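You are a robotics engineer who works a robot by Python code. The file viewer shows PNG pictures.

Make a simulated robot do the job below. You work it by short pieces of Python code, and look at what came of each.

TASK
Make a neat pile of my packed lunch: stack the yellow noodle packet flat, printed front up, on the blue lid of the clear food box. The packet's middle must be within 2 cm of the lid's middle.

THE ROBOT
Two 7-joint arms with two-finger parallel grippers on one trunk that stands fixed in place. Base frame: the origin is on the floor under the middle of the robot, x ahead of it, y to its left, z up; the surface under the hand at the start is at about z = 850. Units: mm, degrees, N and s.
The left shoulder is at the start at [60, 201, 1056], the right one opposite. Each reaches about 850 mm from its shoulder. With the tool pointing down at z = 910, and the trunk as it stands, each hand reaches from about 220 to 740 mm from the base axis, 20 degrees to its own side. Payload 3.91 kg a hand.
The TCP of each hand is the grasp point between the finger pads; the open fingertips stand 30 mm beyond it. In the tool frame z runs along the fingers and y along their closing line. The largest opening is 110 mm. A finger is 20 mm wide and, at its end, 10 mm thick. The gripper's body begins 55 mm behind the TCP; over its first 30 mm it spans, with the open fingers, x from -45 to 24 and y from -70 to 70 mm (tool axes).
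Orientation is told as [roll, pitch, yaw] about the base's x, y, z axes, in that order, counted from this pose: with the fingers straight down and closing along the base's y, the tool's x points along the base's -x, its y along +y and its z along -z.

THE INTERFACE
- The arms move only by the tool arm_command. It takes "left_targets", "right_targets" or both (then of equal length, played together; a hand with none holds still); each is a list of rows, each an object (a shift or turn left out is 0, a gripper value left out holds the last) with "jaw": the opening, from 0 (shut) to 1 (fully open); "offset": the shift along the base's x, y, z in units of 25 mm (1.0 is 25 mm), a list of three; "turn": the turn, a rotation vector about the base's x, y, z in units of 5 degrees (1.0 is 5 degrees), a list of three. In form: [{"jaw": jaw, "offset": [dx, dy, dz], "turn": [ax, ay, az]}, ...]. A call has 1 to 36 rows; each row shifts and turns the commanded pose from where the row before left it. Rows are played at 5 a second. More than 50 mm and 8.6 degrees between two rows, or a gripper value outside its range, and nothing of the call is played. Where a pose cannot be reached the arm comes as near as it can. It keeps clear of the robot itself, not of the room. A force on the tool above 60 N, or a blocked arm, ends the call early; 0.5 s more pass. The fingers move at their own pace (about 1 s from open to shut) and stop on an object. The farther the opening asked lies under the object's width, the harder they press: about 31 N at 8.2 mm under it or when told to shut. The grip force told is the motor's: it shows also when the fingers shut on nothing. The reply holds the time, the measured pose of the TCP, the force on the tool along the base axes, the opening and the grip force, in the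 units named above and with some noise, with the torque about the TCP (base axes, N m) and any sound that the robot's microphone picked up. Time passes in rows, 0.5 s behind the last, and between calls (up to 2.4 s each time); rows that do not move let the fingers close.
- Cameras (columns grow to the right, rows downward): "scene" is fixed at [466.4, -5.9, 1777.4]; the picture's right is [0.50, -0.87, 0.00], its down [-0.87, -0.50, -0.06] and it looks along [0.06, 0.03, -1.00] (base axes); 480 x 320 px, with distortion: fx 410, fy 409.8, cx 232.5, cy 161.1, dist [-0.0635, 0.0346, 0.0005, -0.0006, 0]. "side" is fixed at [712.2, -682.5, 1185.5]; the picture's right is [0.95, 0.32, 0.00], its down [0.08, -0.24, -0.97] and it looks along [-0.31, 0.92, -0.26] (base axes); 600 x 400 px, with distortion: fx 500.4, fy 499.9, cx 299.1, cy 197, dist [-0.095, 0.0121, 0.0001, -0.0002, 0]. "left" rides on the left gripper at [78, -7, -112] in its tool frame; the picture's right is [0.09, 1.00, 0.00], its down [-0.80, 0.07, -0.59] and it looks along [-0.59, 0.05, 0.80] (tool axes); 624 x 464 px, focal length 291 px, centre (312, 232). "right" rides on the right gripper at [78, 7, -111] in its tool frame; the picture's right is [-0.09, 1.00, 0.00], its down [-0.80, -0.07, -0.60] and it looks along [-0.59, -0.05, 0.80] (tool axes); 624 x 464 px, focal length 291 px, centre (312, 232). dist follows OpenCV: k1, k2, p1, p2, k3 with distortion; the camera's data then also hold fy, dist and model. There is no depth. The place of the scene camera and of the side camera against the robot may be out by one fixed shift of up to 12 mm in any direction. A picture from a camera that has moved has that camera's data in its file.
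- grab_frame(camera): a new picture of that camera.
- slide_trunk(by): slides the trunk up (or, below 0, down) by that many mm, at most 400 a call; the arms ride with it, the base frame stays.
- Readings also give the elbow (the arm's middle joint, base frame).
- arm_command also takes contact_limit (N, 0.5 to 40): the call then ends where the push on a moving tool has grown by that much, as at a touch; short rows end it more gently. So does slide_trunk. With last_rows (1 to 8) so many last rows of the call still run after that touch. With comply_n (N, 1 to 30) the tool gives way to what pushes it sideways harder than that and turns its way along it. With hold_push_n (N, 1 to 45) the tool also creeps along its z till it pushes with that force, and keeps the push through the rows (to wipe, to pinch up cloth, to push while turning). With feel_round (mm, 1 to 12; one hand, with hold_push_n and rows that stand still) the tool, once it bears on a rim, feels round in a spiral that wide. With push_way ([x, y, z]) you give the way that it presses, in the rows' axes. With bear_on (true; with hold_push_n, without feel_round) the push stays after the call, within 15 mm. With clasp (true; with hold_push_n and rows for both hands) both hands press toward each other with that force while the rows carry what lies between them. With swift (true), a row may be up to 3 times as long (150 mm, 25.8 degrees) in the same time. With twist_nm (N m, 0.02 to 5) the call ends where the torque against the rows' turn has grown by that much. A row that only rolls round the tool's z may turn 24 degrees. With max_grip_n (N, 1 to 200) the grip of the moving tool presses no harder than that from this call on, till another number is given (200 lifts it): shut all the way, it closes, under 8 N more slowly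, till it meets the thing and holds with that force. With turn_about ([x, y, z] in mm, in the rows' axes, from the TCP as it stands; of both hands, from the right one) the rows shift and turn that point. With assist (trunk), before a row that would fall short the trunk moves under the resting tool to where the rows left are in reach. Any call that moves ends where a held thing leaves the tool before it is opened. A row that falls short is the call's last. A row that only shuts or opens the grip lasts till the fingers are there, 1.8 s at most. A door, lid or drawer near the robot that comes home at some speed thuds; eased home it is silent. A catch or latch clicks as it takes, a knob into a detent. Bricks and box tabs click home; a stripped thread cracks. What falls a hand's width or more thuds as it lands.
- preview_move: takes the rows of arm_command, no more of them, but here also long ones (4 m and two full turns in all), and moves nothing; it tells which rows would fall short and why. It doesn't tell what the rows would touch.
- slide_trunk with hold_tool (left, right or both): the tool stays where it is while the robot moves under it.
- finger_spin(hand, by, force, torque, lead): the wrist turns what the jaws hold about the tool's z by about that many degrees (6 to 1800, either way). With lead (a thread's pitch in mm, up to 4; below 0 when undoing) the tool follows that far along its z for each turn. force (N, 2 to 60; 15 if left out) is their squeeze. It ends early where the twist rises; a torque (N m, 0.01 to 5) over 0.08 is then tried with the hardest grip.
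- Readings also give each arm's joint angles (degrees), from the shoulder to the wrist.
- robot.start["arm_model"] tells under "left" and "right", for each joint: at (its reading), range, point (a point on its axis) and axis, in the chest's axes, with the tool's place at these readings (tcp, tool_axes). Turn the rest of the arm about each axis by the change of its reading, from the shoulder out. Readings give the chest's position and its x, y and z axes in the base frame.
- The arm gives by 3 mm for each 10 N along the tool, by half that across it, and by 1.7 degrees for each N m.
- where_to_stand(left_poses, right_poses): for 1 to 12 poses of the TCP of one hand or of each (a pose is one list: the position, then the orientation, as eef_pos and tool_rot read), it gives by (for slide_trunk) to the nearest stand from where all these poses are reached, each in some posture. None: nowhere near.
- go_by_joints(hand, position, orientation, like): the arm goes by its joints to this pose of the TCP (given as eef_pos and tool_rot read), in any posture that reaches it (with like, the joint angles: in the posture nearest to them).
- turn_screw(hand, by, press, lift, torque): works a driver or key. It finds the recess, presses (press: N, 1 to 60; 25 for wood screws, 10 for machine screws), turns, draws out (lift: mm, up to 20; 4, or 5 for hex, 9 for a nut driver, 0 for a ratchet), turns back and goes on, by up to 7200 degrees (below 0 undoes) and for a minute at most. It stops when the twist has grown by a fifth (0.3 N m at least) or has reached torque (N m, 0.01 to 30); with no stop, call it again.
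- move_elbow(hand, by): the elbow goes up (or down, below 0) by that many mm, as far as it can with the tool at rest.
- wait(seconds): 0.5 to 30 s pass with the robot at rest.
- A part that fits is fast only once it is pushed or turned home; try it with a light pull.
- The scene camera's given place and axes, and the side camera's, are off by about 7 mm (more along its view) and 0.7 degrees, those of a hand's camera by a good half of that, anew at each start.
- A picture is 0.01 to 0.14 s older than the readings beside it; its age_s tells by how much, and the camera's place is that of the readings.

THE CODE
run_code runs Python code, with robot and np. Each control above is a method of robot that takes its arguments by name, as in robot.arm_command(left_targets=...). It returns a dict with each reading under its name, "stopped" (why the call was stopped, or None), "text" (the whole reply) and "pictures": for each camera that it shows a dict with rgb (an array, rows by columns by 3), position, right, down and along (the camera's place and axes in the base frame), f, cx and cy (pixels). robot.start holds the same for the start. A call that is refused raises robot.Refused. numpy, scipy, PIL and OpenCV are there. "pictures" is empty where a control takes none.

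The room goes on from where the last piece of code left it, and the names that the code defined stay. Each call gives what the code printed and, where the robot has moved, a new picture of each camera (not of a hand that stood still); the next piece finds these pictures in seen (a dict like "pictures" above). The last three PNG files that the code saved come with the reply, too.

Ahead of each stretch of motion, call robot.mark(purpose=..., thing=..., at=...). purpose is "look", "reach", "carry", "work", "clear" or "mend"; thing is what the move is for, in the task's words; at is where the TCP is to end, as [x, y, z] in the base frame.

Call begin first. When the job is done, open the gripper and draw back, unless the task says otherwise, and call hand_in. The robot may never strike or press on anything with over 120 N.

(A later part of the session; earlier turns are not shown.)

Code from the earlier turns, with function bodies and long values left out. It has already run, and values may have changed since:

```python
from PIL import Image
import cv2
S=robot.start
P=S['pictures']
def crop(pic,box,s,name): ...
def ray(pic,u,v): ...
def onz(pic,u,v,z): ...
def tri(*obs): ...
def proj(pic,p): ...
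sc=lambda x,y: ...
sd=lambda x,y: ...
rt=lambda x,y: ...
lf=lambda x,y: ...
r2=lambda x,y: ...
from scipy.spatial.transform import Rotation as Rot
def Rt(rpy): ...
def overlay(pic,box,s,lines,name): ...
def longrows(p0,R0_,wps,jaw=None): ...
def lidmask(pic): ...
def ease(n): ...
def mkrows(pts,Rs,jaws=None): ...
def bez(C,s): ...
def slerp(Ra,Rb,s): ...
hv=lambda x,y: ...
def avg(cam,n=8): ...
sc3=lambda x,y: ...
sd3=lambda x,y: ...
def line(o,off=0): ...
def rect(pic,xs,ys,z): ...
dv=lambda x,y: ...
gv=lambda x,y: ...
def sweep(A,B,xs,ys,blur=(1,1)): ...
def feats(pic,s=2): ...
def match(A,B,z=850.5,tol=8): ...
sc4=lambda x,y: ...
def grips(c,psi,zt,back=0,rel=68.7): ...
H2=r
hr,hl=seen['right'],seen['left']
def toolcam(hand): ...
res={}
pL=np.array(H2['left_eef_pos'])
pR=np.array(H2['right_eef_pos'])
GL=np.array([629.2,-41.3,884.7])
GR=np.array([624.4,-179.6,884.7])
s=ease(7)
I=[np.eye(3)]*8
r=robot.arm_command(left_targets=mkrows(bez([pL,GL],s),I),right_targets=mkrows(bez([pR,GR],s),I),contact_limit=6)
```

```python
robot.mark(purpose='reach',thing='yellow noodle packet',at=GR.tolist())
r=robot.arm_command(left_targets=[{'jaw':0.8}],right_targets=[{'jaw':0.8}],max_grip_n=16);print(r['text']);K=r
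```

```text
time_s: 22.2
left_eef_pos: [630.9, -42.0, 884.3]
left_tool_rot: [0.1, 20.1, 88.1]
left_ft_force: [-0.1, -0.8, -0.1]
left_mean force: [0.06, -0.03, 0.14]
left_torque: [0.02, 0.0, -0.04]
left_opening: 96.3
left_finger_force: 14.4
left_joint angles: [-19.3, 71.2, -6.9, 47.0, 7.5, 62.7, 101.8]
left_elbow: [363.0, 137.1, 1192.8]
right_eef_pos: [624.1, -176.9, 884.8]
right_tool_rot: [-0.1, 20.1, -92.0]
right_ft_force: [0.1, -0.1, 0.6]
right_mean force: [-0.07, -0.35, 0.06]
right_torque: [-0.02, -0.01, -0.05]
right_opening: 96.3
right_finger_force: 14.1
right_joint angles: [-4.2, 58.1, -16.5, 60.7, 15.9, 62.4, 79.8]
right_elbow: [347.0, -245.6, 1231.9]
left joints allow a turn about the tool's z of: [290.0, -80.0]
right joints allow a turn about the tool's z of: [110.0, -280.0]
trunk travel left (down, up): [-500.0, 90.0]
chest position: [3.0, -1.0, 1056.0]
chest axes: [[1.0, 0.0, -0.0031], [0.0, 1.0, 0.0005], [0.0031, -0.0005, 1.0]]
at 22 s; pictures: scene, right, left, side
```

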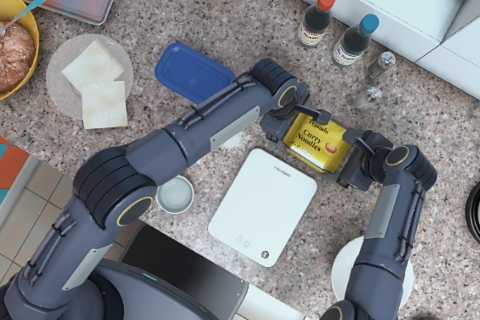

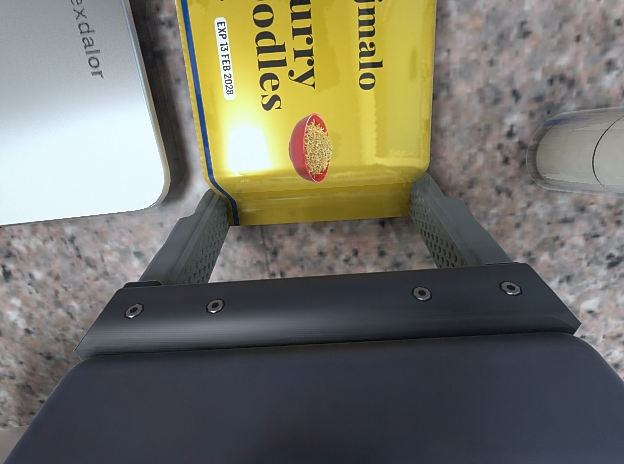

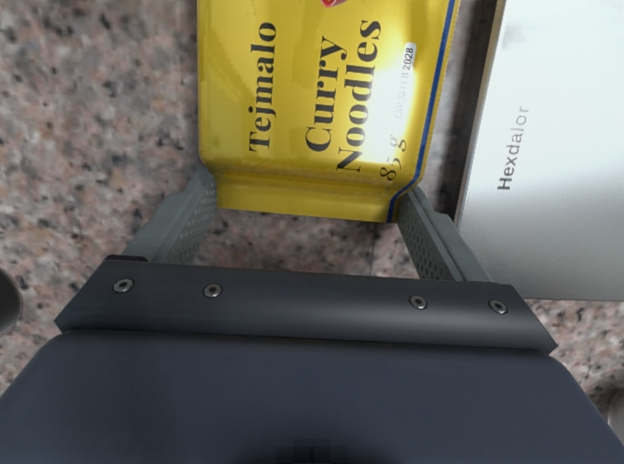

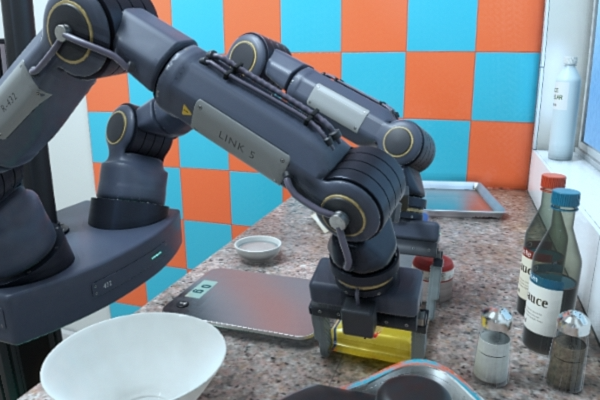

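```python
kr,kl=seen['right'],seen['left']
s=ease(11);I=[np.eye(3)]*12
rows=mkrows(bez([[0,0,0],[-3,0,80]],s),I)
robot.mark(purpose='carry',thing='yellow noodle packet',at=[621,-177,965])
r=robot.arm_command(left_targets=rows,right_targets=rows);print(r['text']);U=r
```

```text
time_s: 24.8
left_eef_pos: [627.5, -41.9, 965.1]
left_tool_rot: [0.2, 19.9, 88.4]
left_ft_force: [1.8, -1.3, -0.5]
left_torque: [-0.03, -0.05, 0.18]
left_opening: 96.2
left_finger_force: 13.8
left_joint angles: [-22.0, 65.1, -7.5, 44.8, 7.3, 71.0, 104.7]
left_elbow: [345.8, 143.6, 1228.1]
right_eef_pos: [621.1, -178.8, 964.0]
right_tool_rot: [-0.1, 20.1, -91.9]
right_ft_force: [-2.3, 1.4, -0.6]
right_torque: [0.01, 0.05, 0.12]
right_opening: 96.2
right_finger_force: 13.5
right_joint angles: [-7.3, 51.6, -17.6, 58.4, 14.5, 71.3, 83.2]
right_elbow: [322.4, -242.5, 1265.2]
left joints allow a turn about the tool's z of: [290.0, -70.0]
right joints allow a turn about the tool's z of: [100.0, -280.0]
trunk travel left (down, up): [-500.0, 90.0]
chest position: [2.9, -1.0, 1056.0]
chest axes: [[1.0, 0.0, -0.003], [0.0, 1.0, 0.0006], [0.003, -0.0006, 1.0]]
at 25 s; pictures: scene, right, left, side
```

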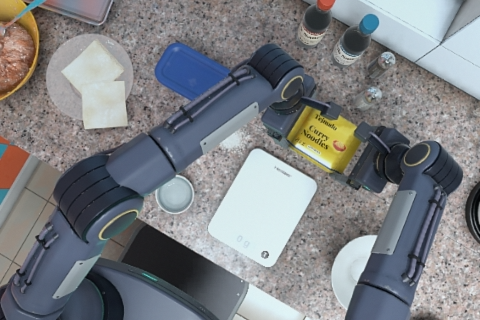

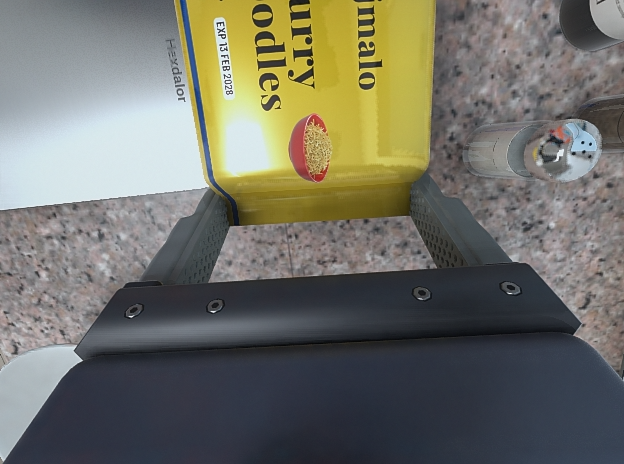

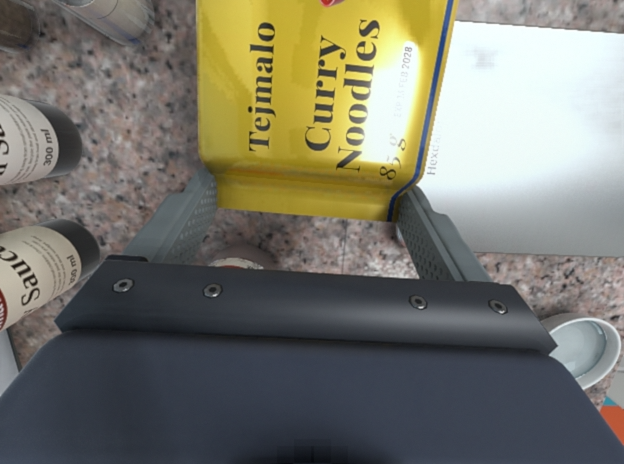

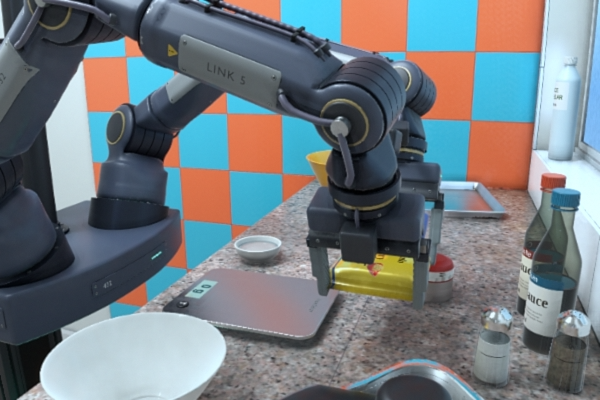

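```python
pL=np.array(U['left_eef_pos']);pR=np.array(U['right_eef_pos']);c0=(pL+pR)/2
c1=np.array([611.5,180,962.])
s=ease(24)
cs=bez([c0,[612,-40,975],[611.5,130,975],c1],s)
Rz=[Rot.from_euler('z',2.2*t,degrees=True).as_matrix() for t in s]
arm=(pL-pR)/2
ptsL=np.array([c+Q@(arm-[0,.6*t,0]) for c,Q,t in zip(cs,Rz,s)]);ptsR=np.array([c-Q@(arm-[0,.6*t,0]) for c,Q,t in zip(cs,Rz,s)])
rowsL,rowsR=mkrows(ptsL,Rz),mkrows(ptsR,Rz)
pv=robot.preview_move(left_targets=rowsL,right_targets=rowsR);print(pv['text'])
if 'every row' in pv['text']:
    robot.mark(purpose='carry',thing='yellow noodle packet',at=[611,112,945])
    r=robot.arm_command(left_targets=rowsL,right_targets=rowsR);print(r['text']);V=r
```

```text
every row is in reach
time_s: 29.9
left_eef_pos: [611.2, 249.6, 961.4]
left_tool_rot: [0.1, 19.9, 90.2]
left_ft_force: [1.5, 1.6, -0.3]
left_torque: [0.02, -0.06, 0.13]
left_opening: 96.2
left_finger_force: 13.2
left_joint angles: [3.3, 49.0, -9.8, 57.6, 7.6, 73.7, 78.3]
left_elbow: [315.5, 292.6, 1258.7]
right_eef_pos: [611.5, 112.9, 961.0]
right_tool_rot: [-0.2, 20.0, -89.9]
right_ft_force: [-1.1, -1.0, -0.5]
right_torque: [0.01, 0.04, 0.07]
right_opening: 96.2
right_finger_force: 13.6
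right_joint angles: [-30.7, 70.1, -15.5, 40.9, 15.5, 70.5, 109.8]
right_elbow: [332.7, -92.5, 1219.7]
left joints allow a turn about the tool's z of: [270.0, -100.0]
right joints allow a turn about the tool's z of: [70.0, -300.0]
trunk travel left (down, up): [-500.0, 90.0]
chest position: [3.3, 2.1, 1055.4]
chest axes: [[1.0, 0.0, -0.0029], [0.0, 1.0, -0.001], [0.0029, 0.001, 1.0]]
at 30 s; pictures: scene, right, left, side
```

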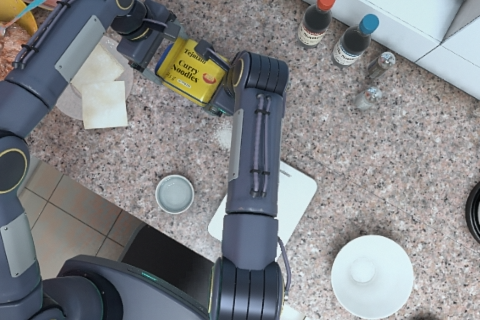

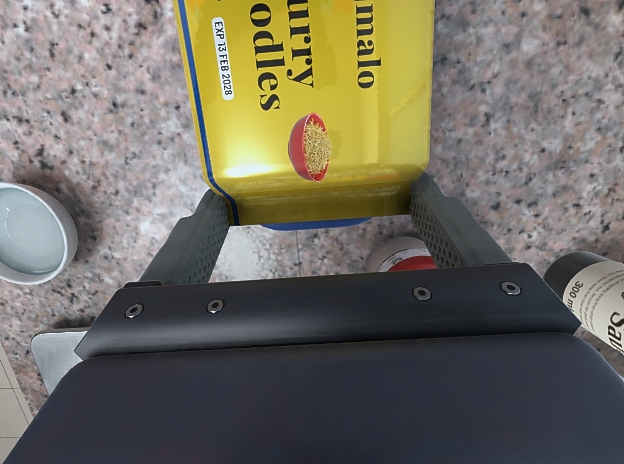

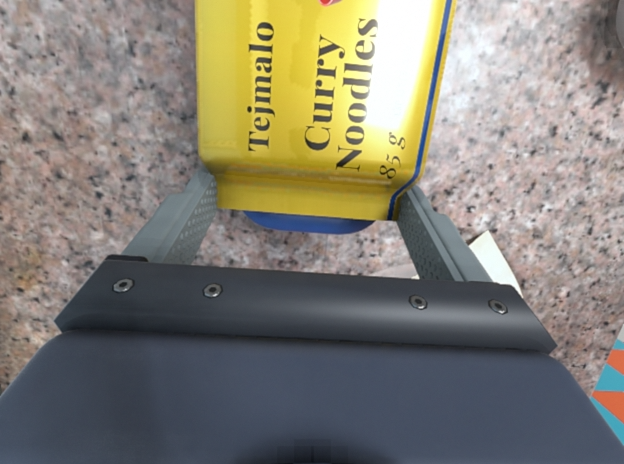

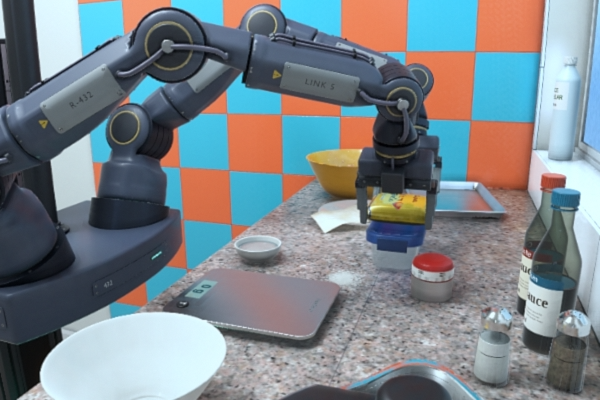

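```python
vr,vl=seen['right'],seen['left']
for nm,q,pts_,fin in (('R',vr,[(260,225),(305,230),(372,218)],[(229,226),(411,214)]),('L',vl,[(243,211),(305,232),(375,221)],[(217,209),(398,221)])):
    print(nm,[onz(q,u,v,905).round(1).tolist() for u,v in pts_],[onz(q,u,v,943).round(1).tolist() for u,v in fin])
crop(vr,(200,170,440,260),5,'a.png');crop(vl,(190,170,430,260),5,'b.png');crop(seen['side'],(345,170,465,290),8,'c.png')
```

```text
R [[574.4, 101.4, 905.0], [604.2, 95.9, 905.0], [648.7, 101.0, 905.0]] [[566.8, 111.7, 943.0], [662.7, 111.5, 943.0]]
L [[655.9, 260.6, 905.0], [614.0, 271.8, 905.0], [567.5, 260.4, 905.0]] [[662.1, 251.6, 943.0], [565.5, 250.5, 943.0]]
at 30 s; pictures: a.png, b.png, c.png
```

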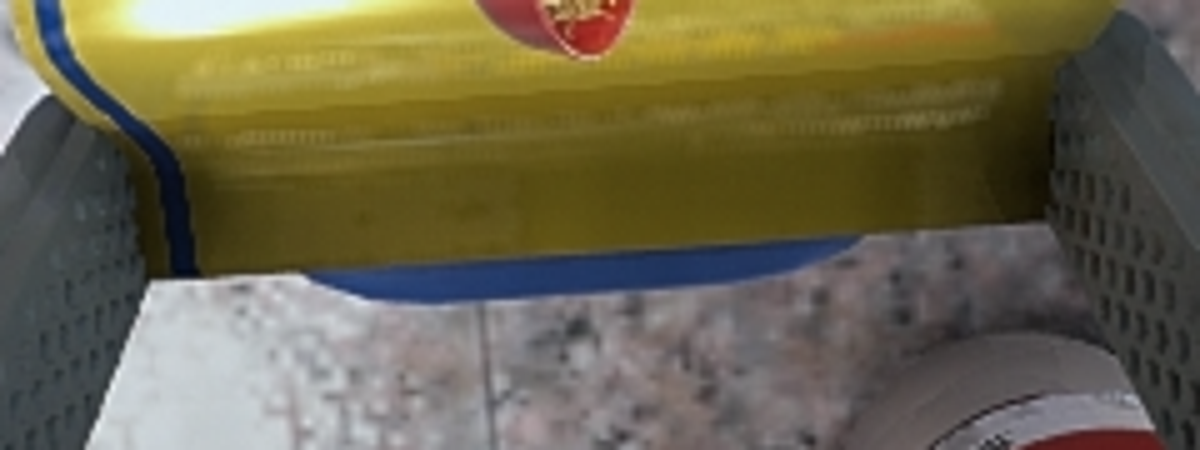

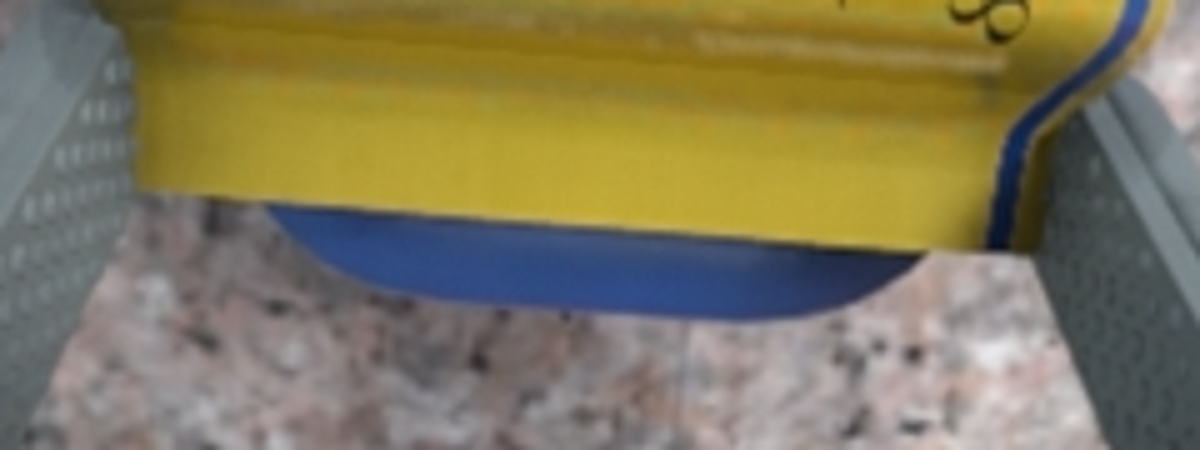

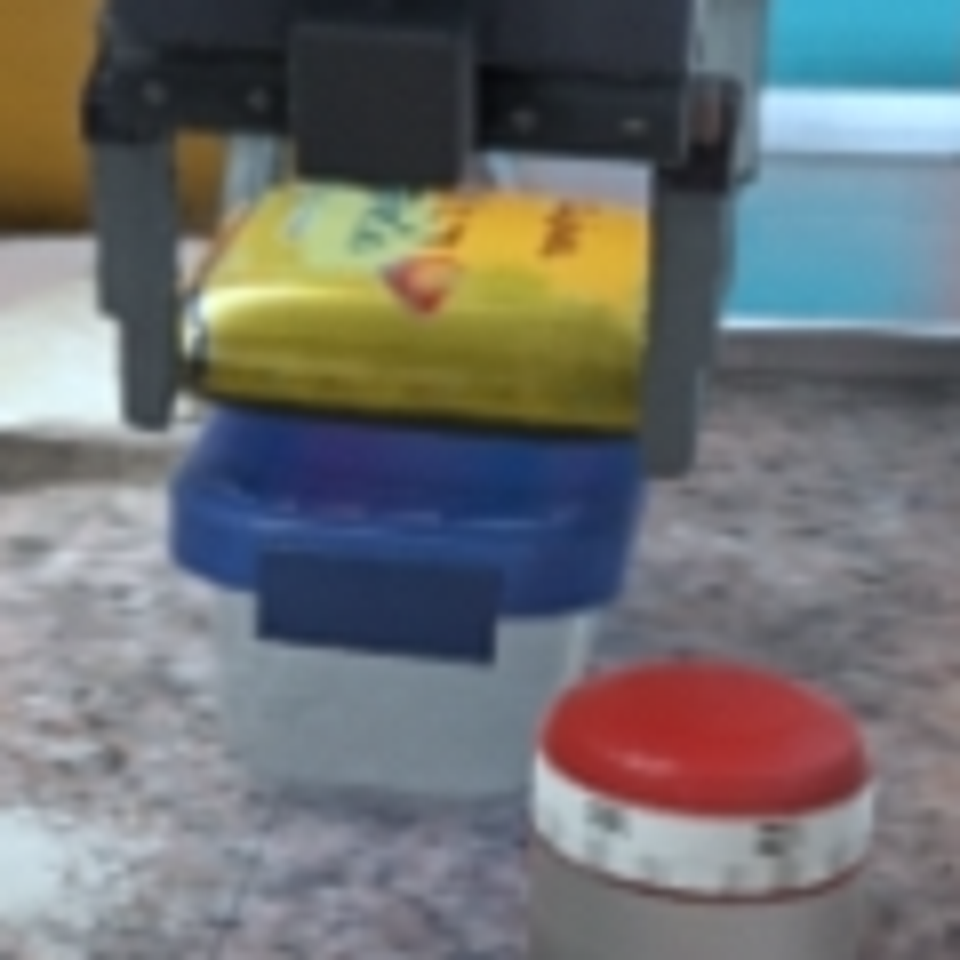

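```python
pts=np.array([[0,0,0],[-1,1,-3],[-2,2,-7],[-2.4,2.2,-10],[-2.4,2.2,-12.5],[-2.4,2.2,-14.5],[-2.4,2.2,-16],[-2.4,2.2,-17.5],[-2.4,2.2,-19],[-2.4,2.2,-20.5],[-2.4,2.2,-22],[-2.4,2.2,-23.5]],float)
rows=mkrows(pts,[np.eye(3)]*len(pts))
robot.mark(purpose='carry',thing='yellow noodle packet',at=[609,115,943])
r=robot.arm_command(left_targets=rows,right_targets=rows,contact_limit=2.5);print(r['text']);W=r
```

```text
time_s: 31.1
left_eef_pos: [610.3, 252.7, 957.6]
left_tool_rot: [0.1, 19.9, 90.3]
left_ft_force: [1.4, 1.9, 0.1]
left_torque: [0.04, -0.04, 0.11]
left_opening: 96.2
left_finger_force: 13.7
left_joint angles: [3.6, 49.1, -9.9, 58.3, 7.6, 73.0, 77.9]
left_elbow: [315.5, 294.4, 1256.8]
right_eef_pos: [610.7, 115.3, 957.5]
right_tool_rot: [-0.2, 19.8, -89.8]
right_ft_force: [-1.2, -1.8, -1.2]
right_torque: [-0.1, 0.08, 0.02]
right_opening: 96.2
right_finger_force: 13.1
right_joint angles: [-30.9, 70.3, -15.5, 41.4, 15.5, 69.8, 109.8]
right_elbow: [329.8, -86.8, 1218.1]
left joints allow a turn about the tool's z of: [270.0, -110.0]
right joints allow a turn about the tool's z of: [70.0, -300.0]
trunk travel left (down, up): [-500.0, 90.0]
chest position: [3.3, 2.0, 1055.4]
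chest axes: [[1.0, 0.0, -0.0029], [0.0, 1.0, -0.001], [0.0029, 0.001, 1.0]]
stopped in row 3 (right hand): the force on the tool changed by as much as was asked; the commanded pose now lies on the row's line, as far along as the tool got
at 31 s; pictures: scene, right, left, side
```

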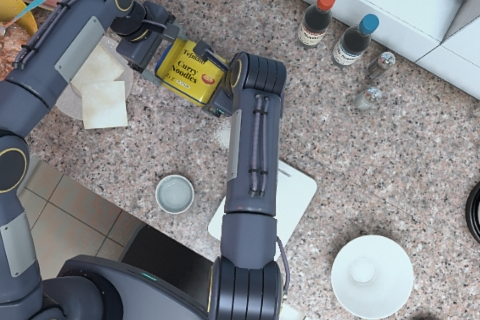

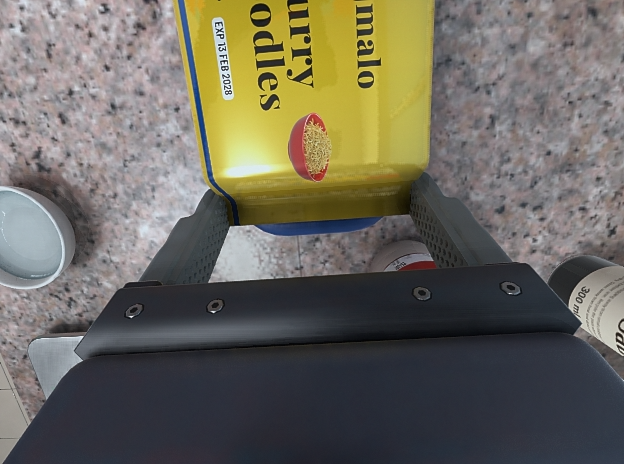

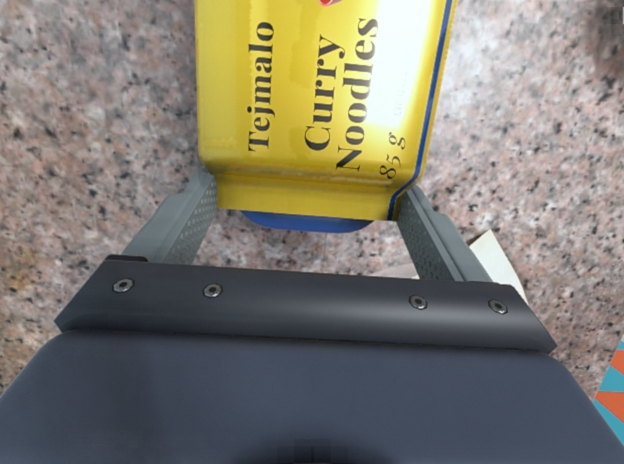

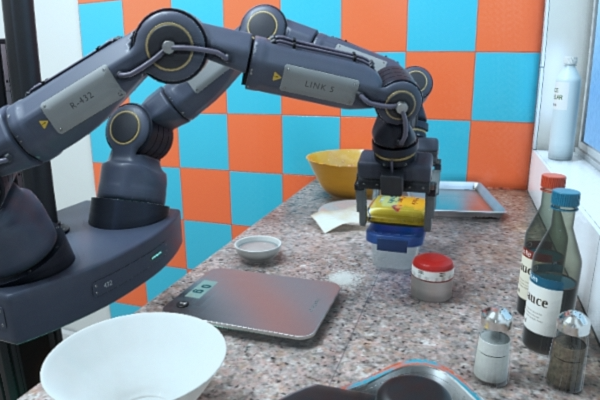

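```python
pts=np.array([[0,0,0],[-.3,-.3,-3],[-.6,-.6,-6],[-.8,-.8,-8.5],[-.8,-.8,-10.3],[-.8,-.8,-11.8],[-.8,-.8,-13],[-.8,-.8,-14.2],[-.8,-.8,-15.4],[-.8,-.8,-16.6]],float)
rows=mkrows(pts,[np.eye(3)]*len(pts))
robot.mark(purpose='carry',thing='yellow noodle packet',at=[610,115,943])
r=robot.arm_command(left_targets=rows,right_targets=rows,contact_limit=4.5);print(r['text']);W=r
```

```text
time_s: 32.5
left_eef_pos: [608.8, 251.8, 949.4]
left_tool_rot: [0.0, 19.8, 90.3]
left_ft_force: [1.0, 2.8, -1.9]
left_torque: [0.07, -0.08, 0.14]
left_opening: 96.2
left_finger_force: 13.4
left_joint angles: [3.6, 49.4, -9.9, 59.0, 7.7, 71.9, 77.8]
left_elbow: [315.6, 293.2, 1255.6]
right_eef_pos: [611.6, 115.8, 949.8]
right_tool_rot: [-0.1, 20.0, -89.7]
right_ft_force: [-1.9, -3.6, 0.9]
right_torque: [0.04, 0.01, -0.03]
right_opening: 96.2
right_finger_force: 13.9
right_joint angles: [-30.7, 70.4, -15.4, 42.2, 15.6, 68.8, 109.3]
right_elbow: [334.2, -85.5, 1219.3]
left joints allow a turn about the tool's z of: [270.0, -110.0]
right joints allow a turn about the tool's z of: [70.0, -300.0]
trunk travel left (down, up): [-500.0, 90.0]
chest position: [3.2, 2.0, 1055.3]
chest axes: [[1.0, 0.0, -0.0029], [0.0, 1.0, -0.001], [0.0029, 0.001, 1.0]]
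stopped in row 4 (right hand): the force on the tool changed by as much as was asked; the commanded pose now lies on the row's line, as far along as the tool got
at 32 s; pictures: scene, right, left, side
```

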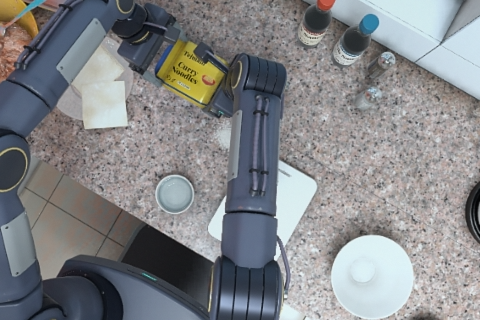

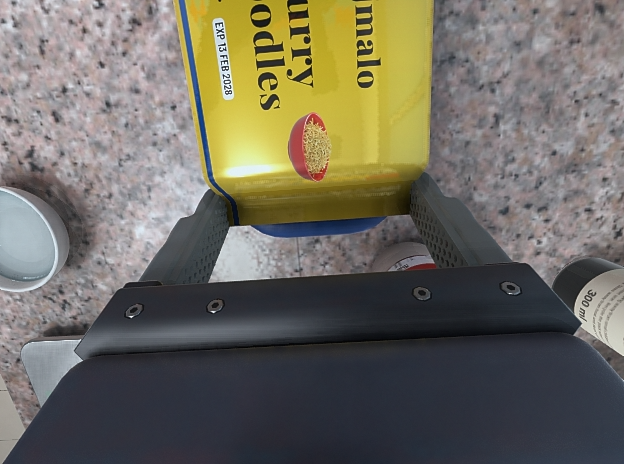

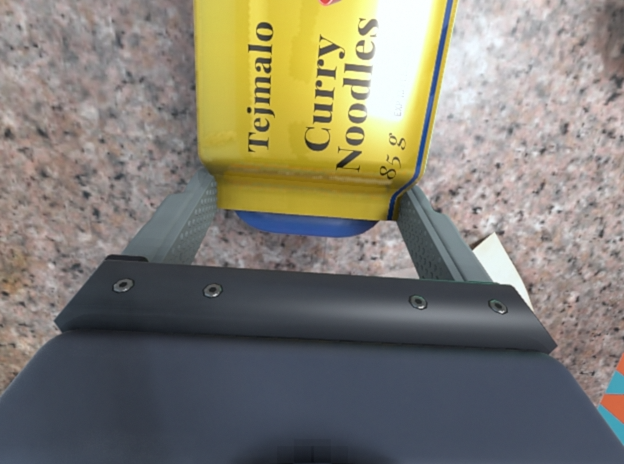

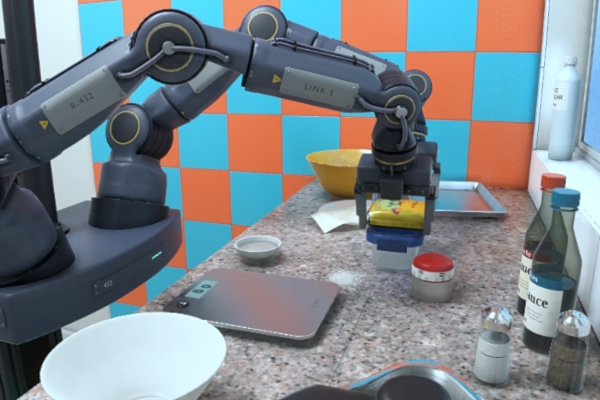

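```python
s3=avg('side',4)
crop(s3,(350,185,450,275),12,'a.png');crop(P['side'],(350,185,450,275),12,'b.png')
pR=np.array(W['right_eef_pos']);RR=Rt(W['right_tool_rot'])
f=lambda X:((proj(s3,X)-[350,185]+.5)*12).round(0)
for sgn in (-1,1): print('tip',[f(pR+RR@np.array([x,sgn*53,30])) for x in (-10,10)])
for z in (905,910,915): print(z,'lid near-end top',f([611,102,z]),'far-end top',f([611,264,z]))
print('base',f([611,105,850]))
```

```text
tip [array([153., 517.]), array([180., 433.])]
tip [array([915., 593.]), array([928., 504.])]
905 lid near-end top [504. 677.] far-end top [650. 355.]
910 lid near-end top [505. 643.] far-end top [651. 325.]
915 lid near-end top [507. 609.] far-end top [653. 296.]
base [ 487. 1039.]
at 32 s; pictures: a.png, b.png
```

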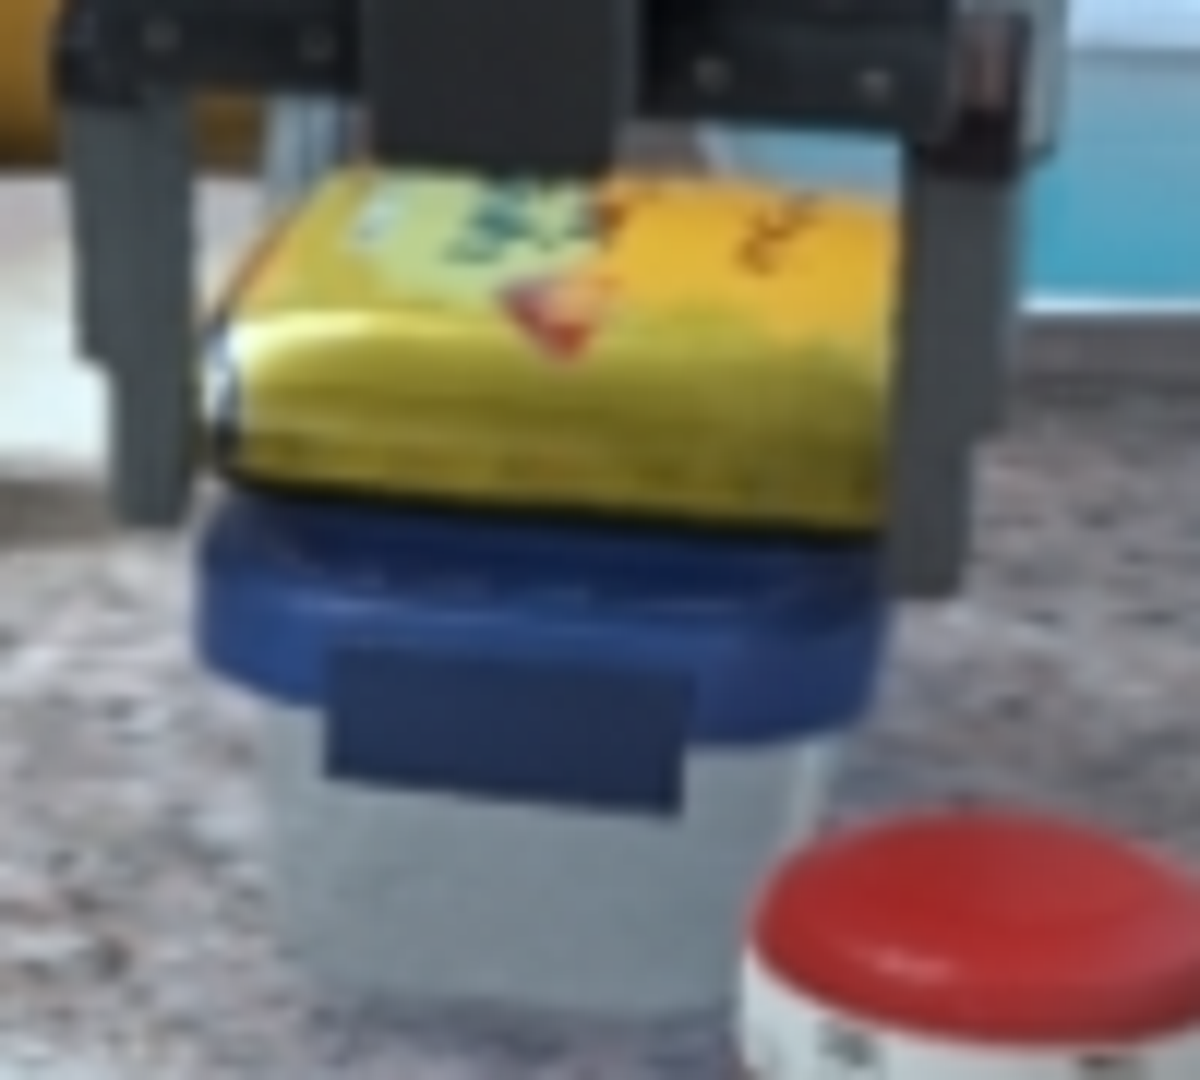

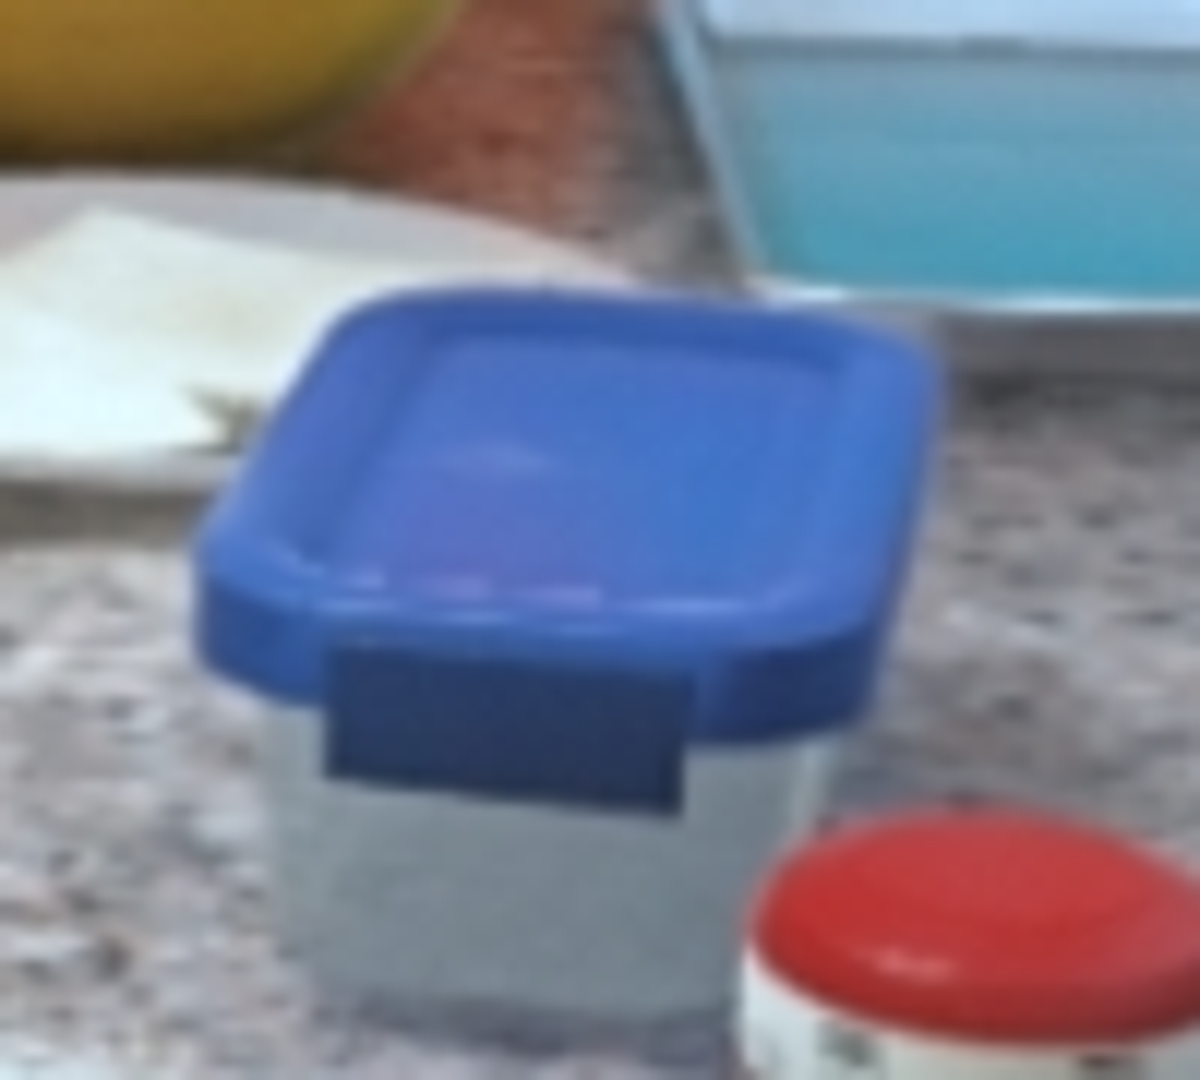

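```python
robot.mark(purpose='carry',thing='yellow noodle packet',at=[611,115,947.5])
rowsL=mkrows(np.array([[0,0,0],[0,.3,-1.3],[0,.4,-2.2]]),[np.eye(3)]*3)
rowsR=mkrows(np.array([[0,0,0],[0,-.3,-1.3],[0,-.4,-2.2]]),[np.eye(3)]*3)
r=robot.arm_command(left_targets=rowsL,right_targets=rowsR)
for k in ('left_eef_pos','right_eef_pos','left_ft_force','right_ft_force','left_opening','right_opening','stopped'): print(k,r[k])
```

```text
left_eef_pos [607.5, 252.1, 950.5]
right_eef_pos [609.1, 115.2, 950.5]
left_ft_force [1.8, 1.1, 0.4]
right_ft_force [-2.0, -1.7, 4.6]
left_opening 96.2
right_opening 96.2
stopped None
at 33 s; pictures: scene, side
```

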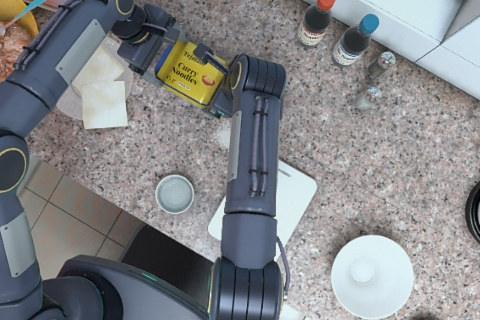

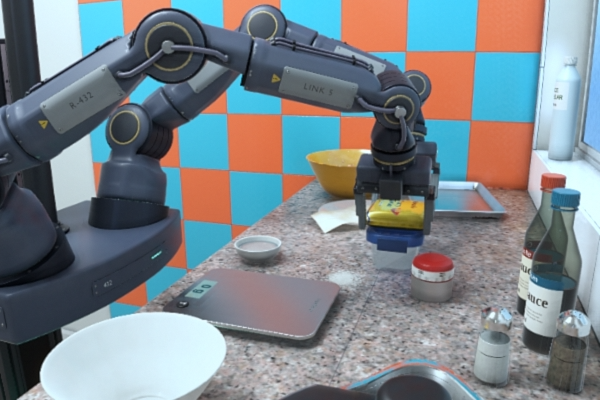

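```python
s=ease(9);I=[np.eye(3)]*10
rowsL=[{'jaw':1.0}]+mkrows(bez([[0,0,0],[0,20,50],[-15,70,110]],s),I)
rowsR=[{'jaw':1.0}]+mkrows(bez([[0,0,0],[0,-20,50],[-15,-70,110]],s),I)
pv=robot.preview_move(left_targets=rowsL,right_targets=rowsR);print(pv['text'])
if 'every row' in pv['text']:
    robot.mark(purpose='clear',thing='yellow noodle packet',at=[594,45,1060])
    r=robot.arm_command(left_targets=rowsL,right_targets=rowsR);print(r['text'])
```

```text
every row is in reach
time_s: 37.5
left_eef_pos: [593.3, 320.3, 1058.1]
left_tool_rot: [0.0, 20.1, 90.2]
left_ft_force: [0.2, -0.3, 0.9]
left_torque: [-0.01, 0.01, 0.01]
left_opening: 110.2
left_finger_force: 0.1
left_joint angles: [7.1, 42.9, -10.7, 47.3, 7.3, 90.0, 75.2]
left_elbow: [287.3, 313.6, 1279.4]
right_eef_pos: [594.9, 44.2, 1058.4]
right_tool_rot: [-0.1, 19.8, -89.7]
right_ft_force: [-0.1, 0.3, 0.5]
right_torque: [0.02, 0.01, 0.01]
right_opening: 109.8
right_finger_force: 0.1
right_joint angles: [-30.1, 55.6, -16.7, 47.8, 13.8, 78.2, 107.3]
right_elbow: [300.1, -136.1, 1282.8]
left joints allow a turn about the tool's z of: [260.0, -100.0]
right joints allow a turn about the tool's z of: [70.0, -300.0]
trunk travel left (down, up): [-500.0, 90.0]
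chest position: [4.4, 0.9, 1055.1]
chest axes: [[1.0, 0.0, -0.0027], [0.0, 1.0, -0.0008], [0.0027, 0.0008, 1.0]]
at 38 s; pictures: scene, right, left, side
```

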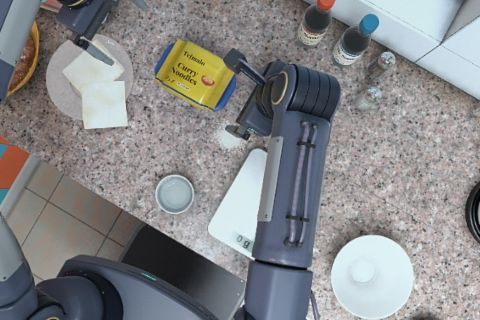

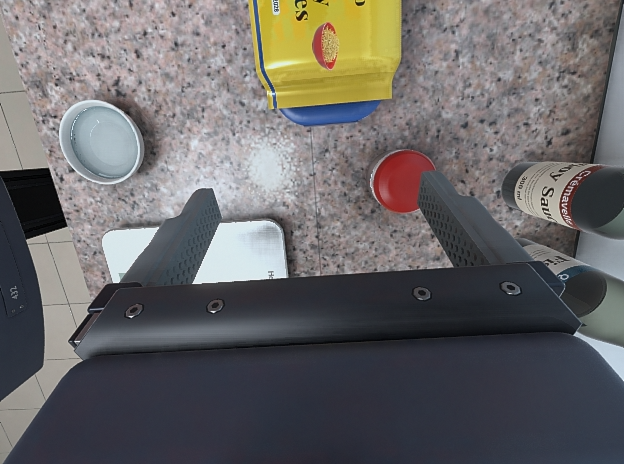

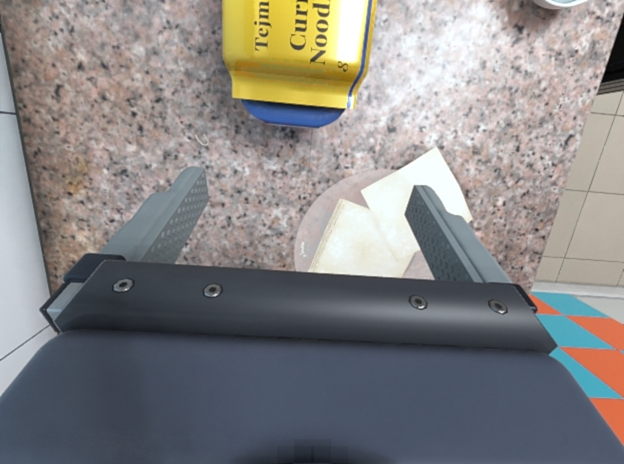

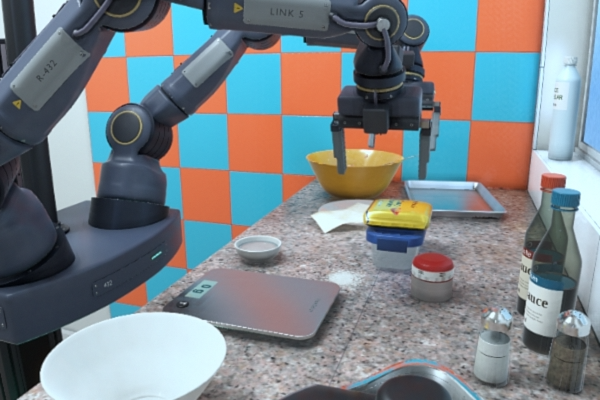

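```python
e=seen['scene'];a=e['rgb'].astype(int)
m=((a[...,0]-a[...,2]>60)&(a[...,1]-a[...,2]>50)).astype(np.uint8);m[:, :140]=0;m[130:]=0;m[:,250:]=0
c=max(cv2.findContours(m,cv2.RETR_EXTERNAL,cv2.CHAIN_APPROX_NONE)[0],key=len)[:,0]
pk=cv2.minAreaRect(np.array([onz(e,u,v,931)[:2] for u,v in c],np.float32))
m=lidmask(P['scene']);n,lab=cv2.connectedComponents(m);c=max(cv2.findContours((lab==lab[76,195]).astype(np.uint8),cv2.RETR_EXTERNAL,cv2.CHAIN_APPROX_NONE)[0],key=len)[:,0]
ld=cv2.minAreaRect(np.array([onz(e,u,v,910)[:2] for u,v in c],np.float32))
print('packet',pk,'\nlid',ld,'\noffset',np.subtract(pk[0],ld[0]))
crop(e,(140,25,250,125),9,'a.png')
Image.fromarray(np.hstack([P['side']['rgb'][170:400,300:600],seen['side']['rgb'][170:400,300:600]])).resize((1500,575),Image.BICUBIC).save('b.png')
```

```text
packet ((637.5508422851562, 181.20620727539062), (104.84197998046875, 138.78587341308594), 0.5245630145072937) 
lid ((633.2223510742188, 182.6487579345703), (172.13197326660156, 100.6805191040039), 89.93052673339844) 
offset [ 4.32849121 -1.44255066]
at 38 s; pictures: a.png, b.png
```

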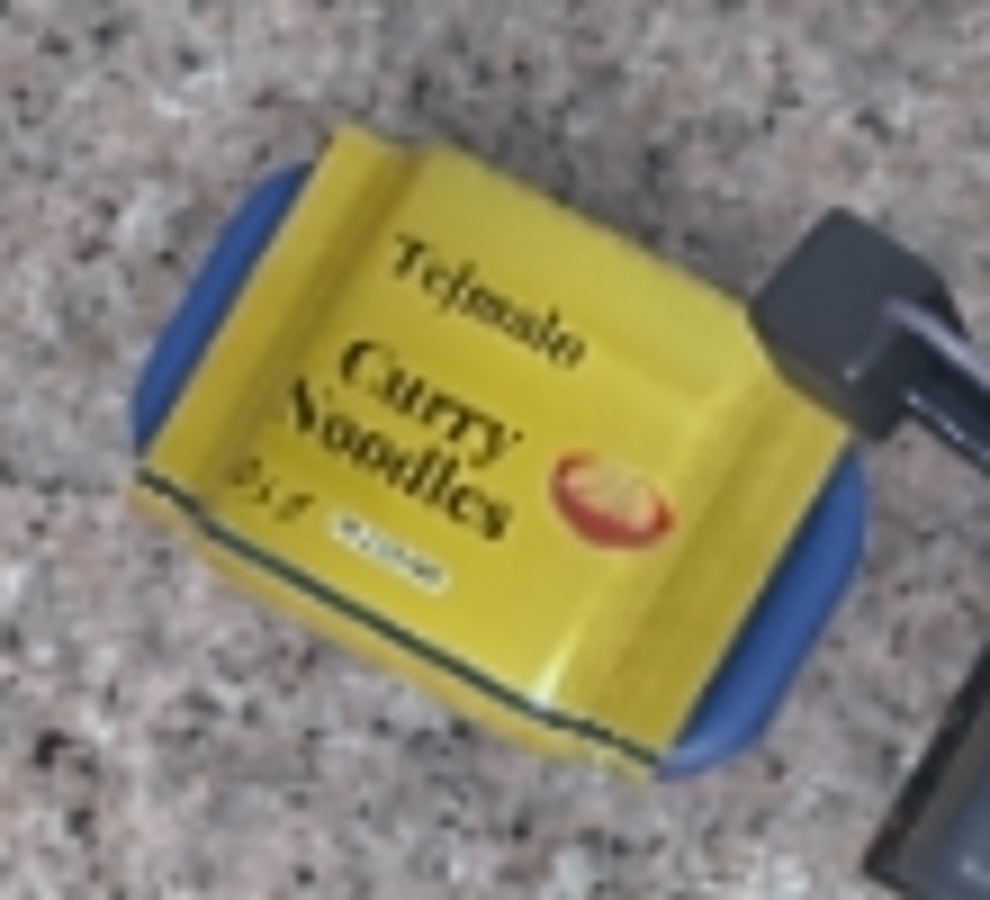

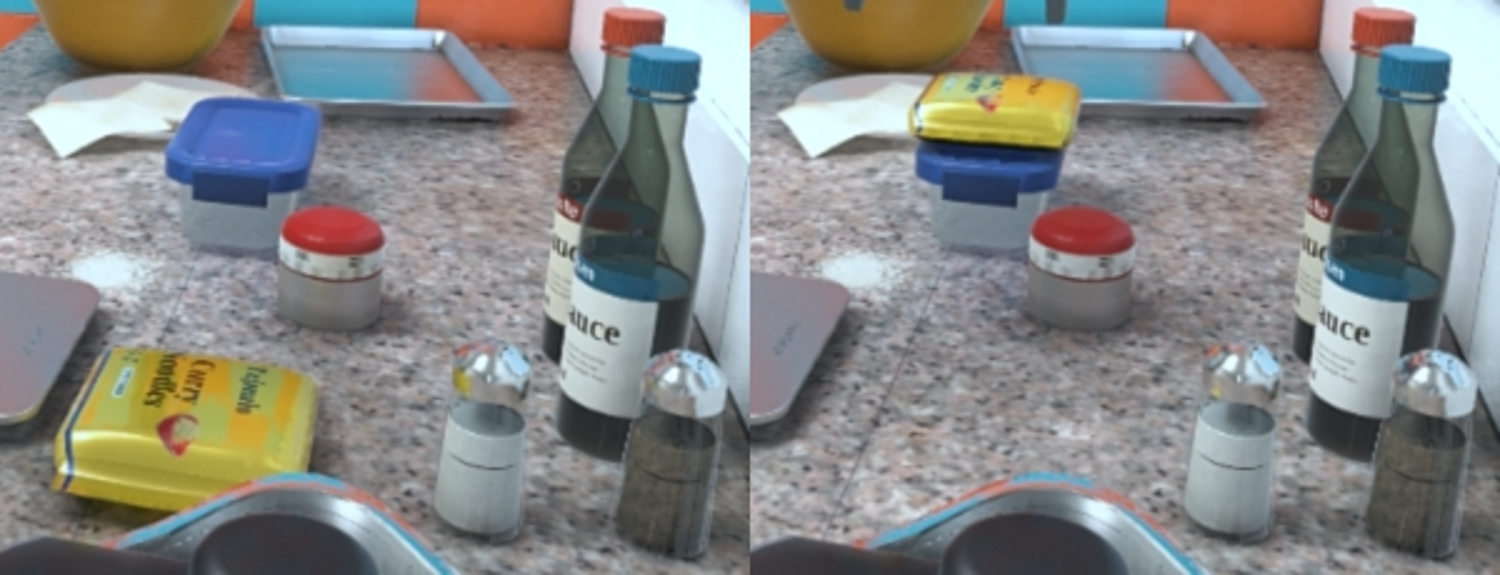

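Request:
hand_in()

```text
Handed in.
```

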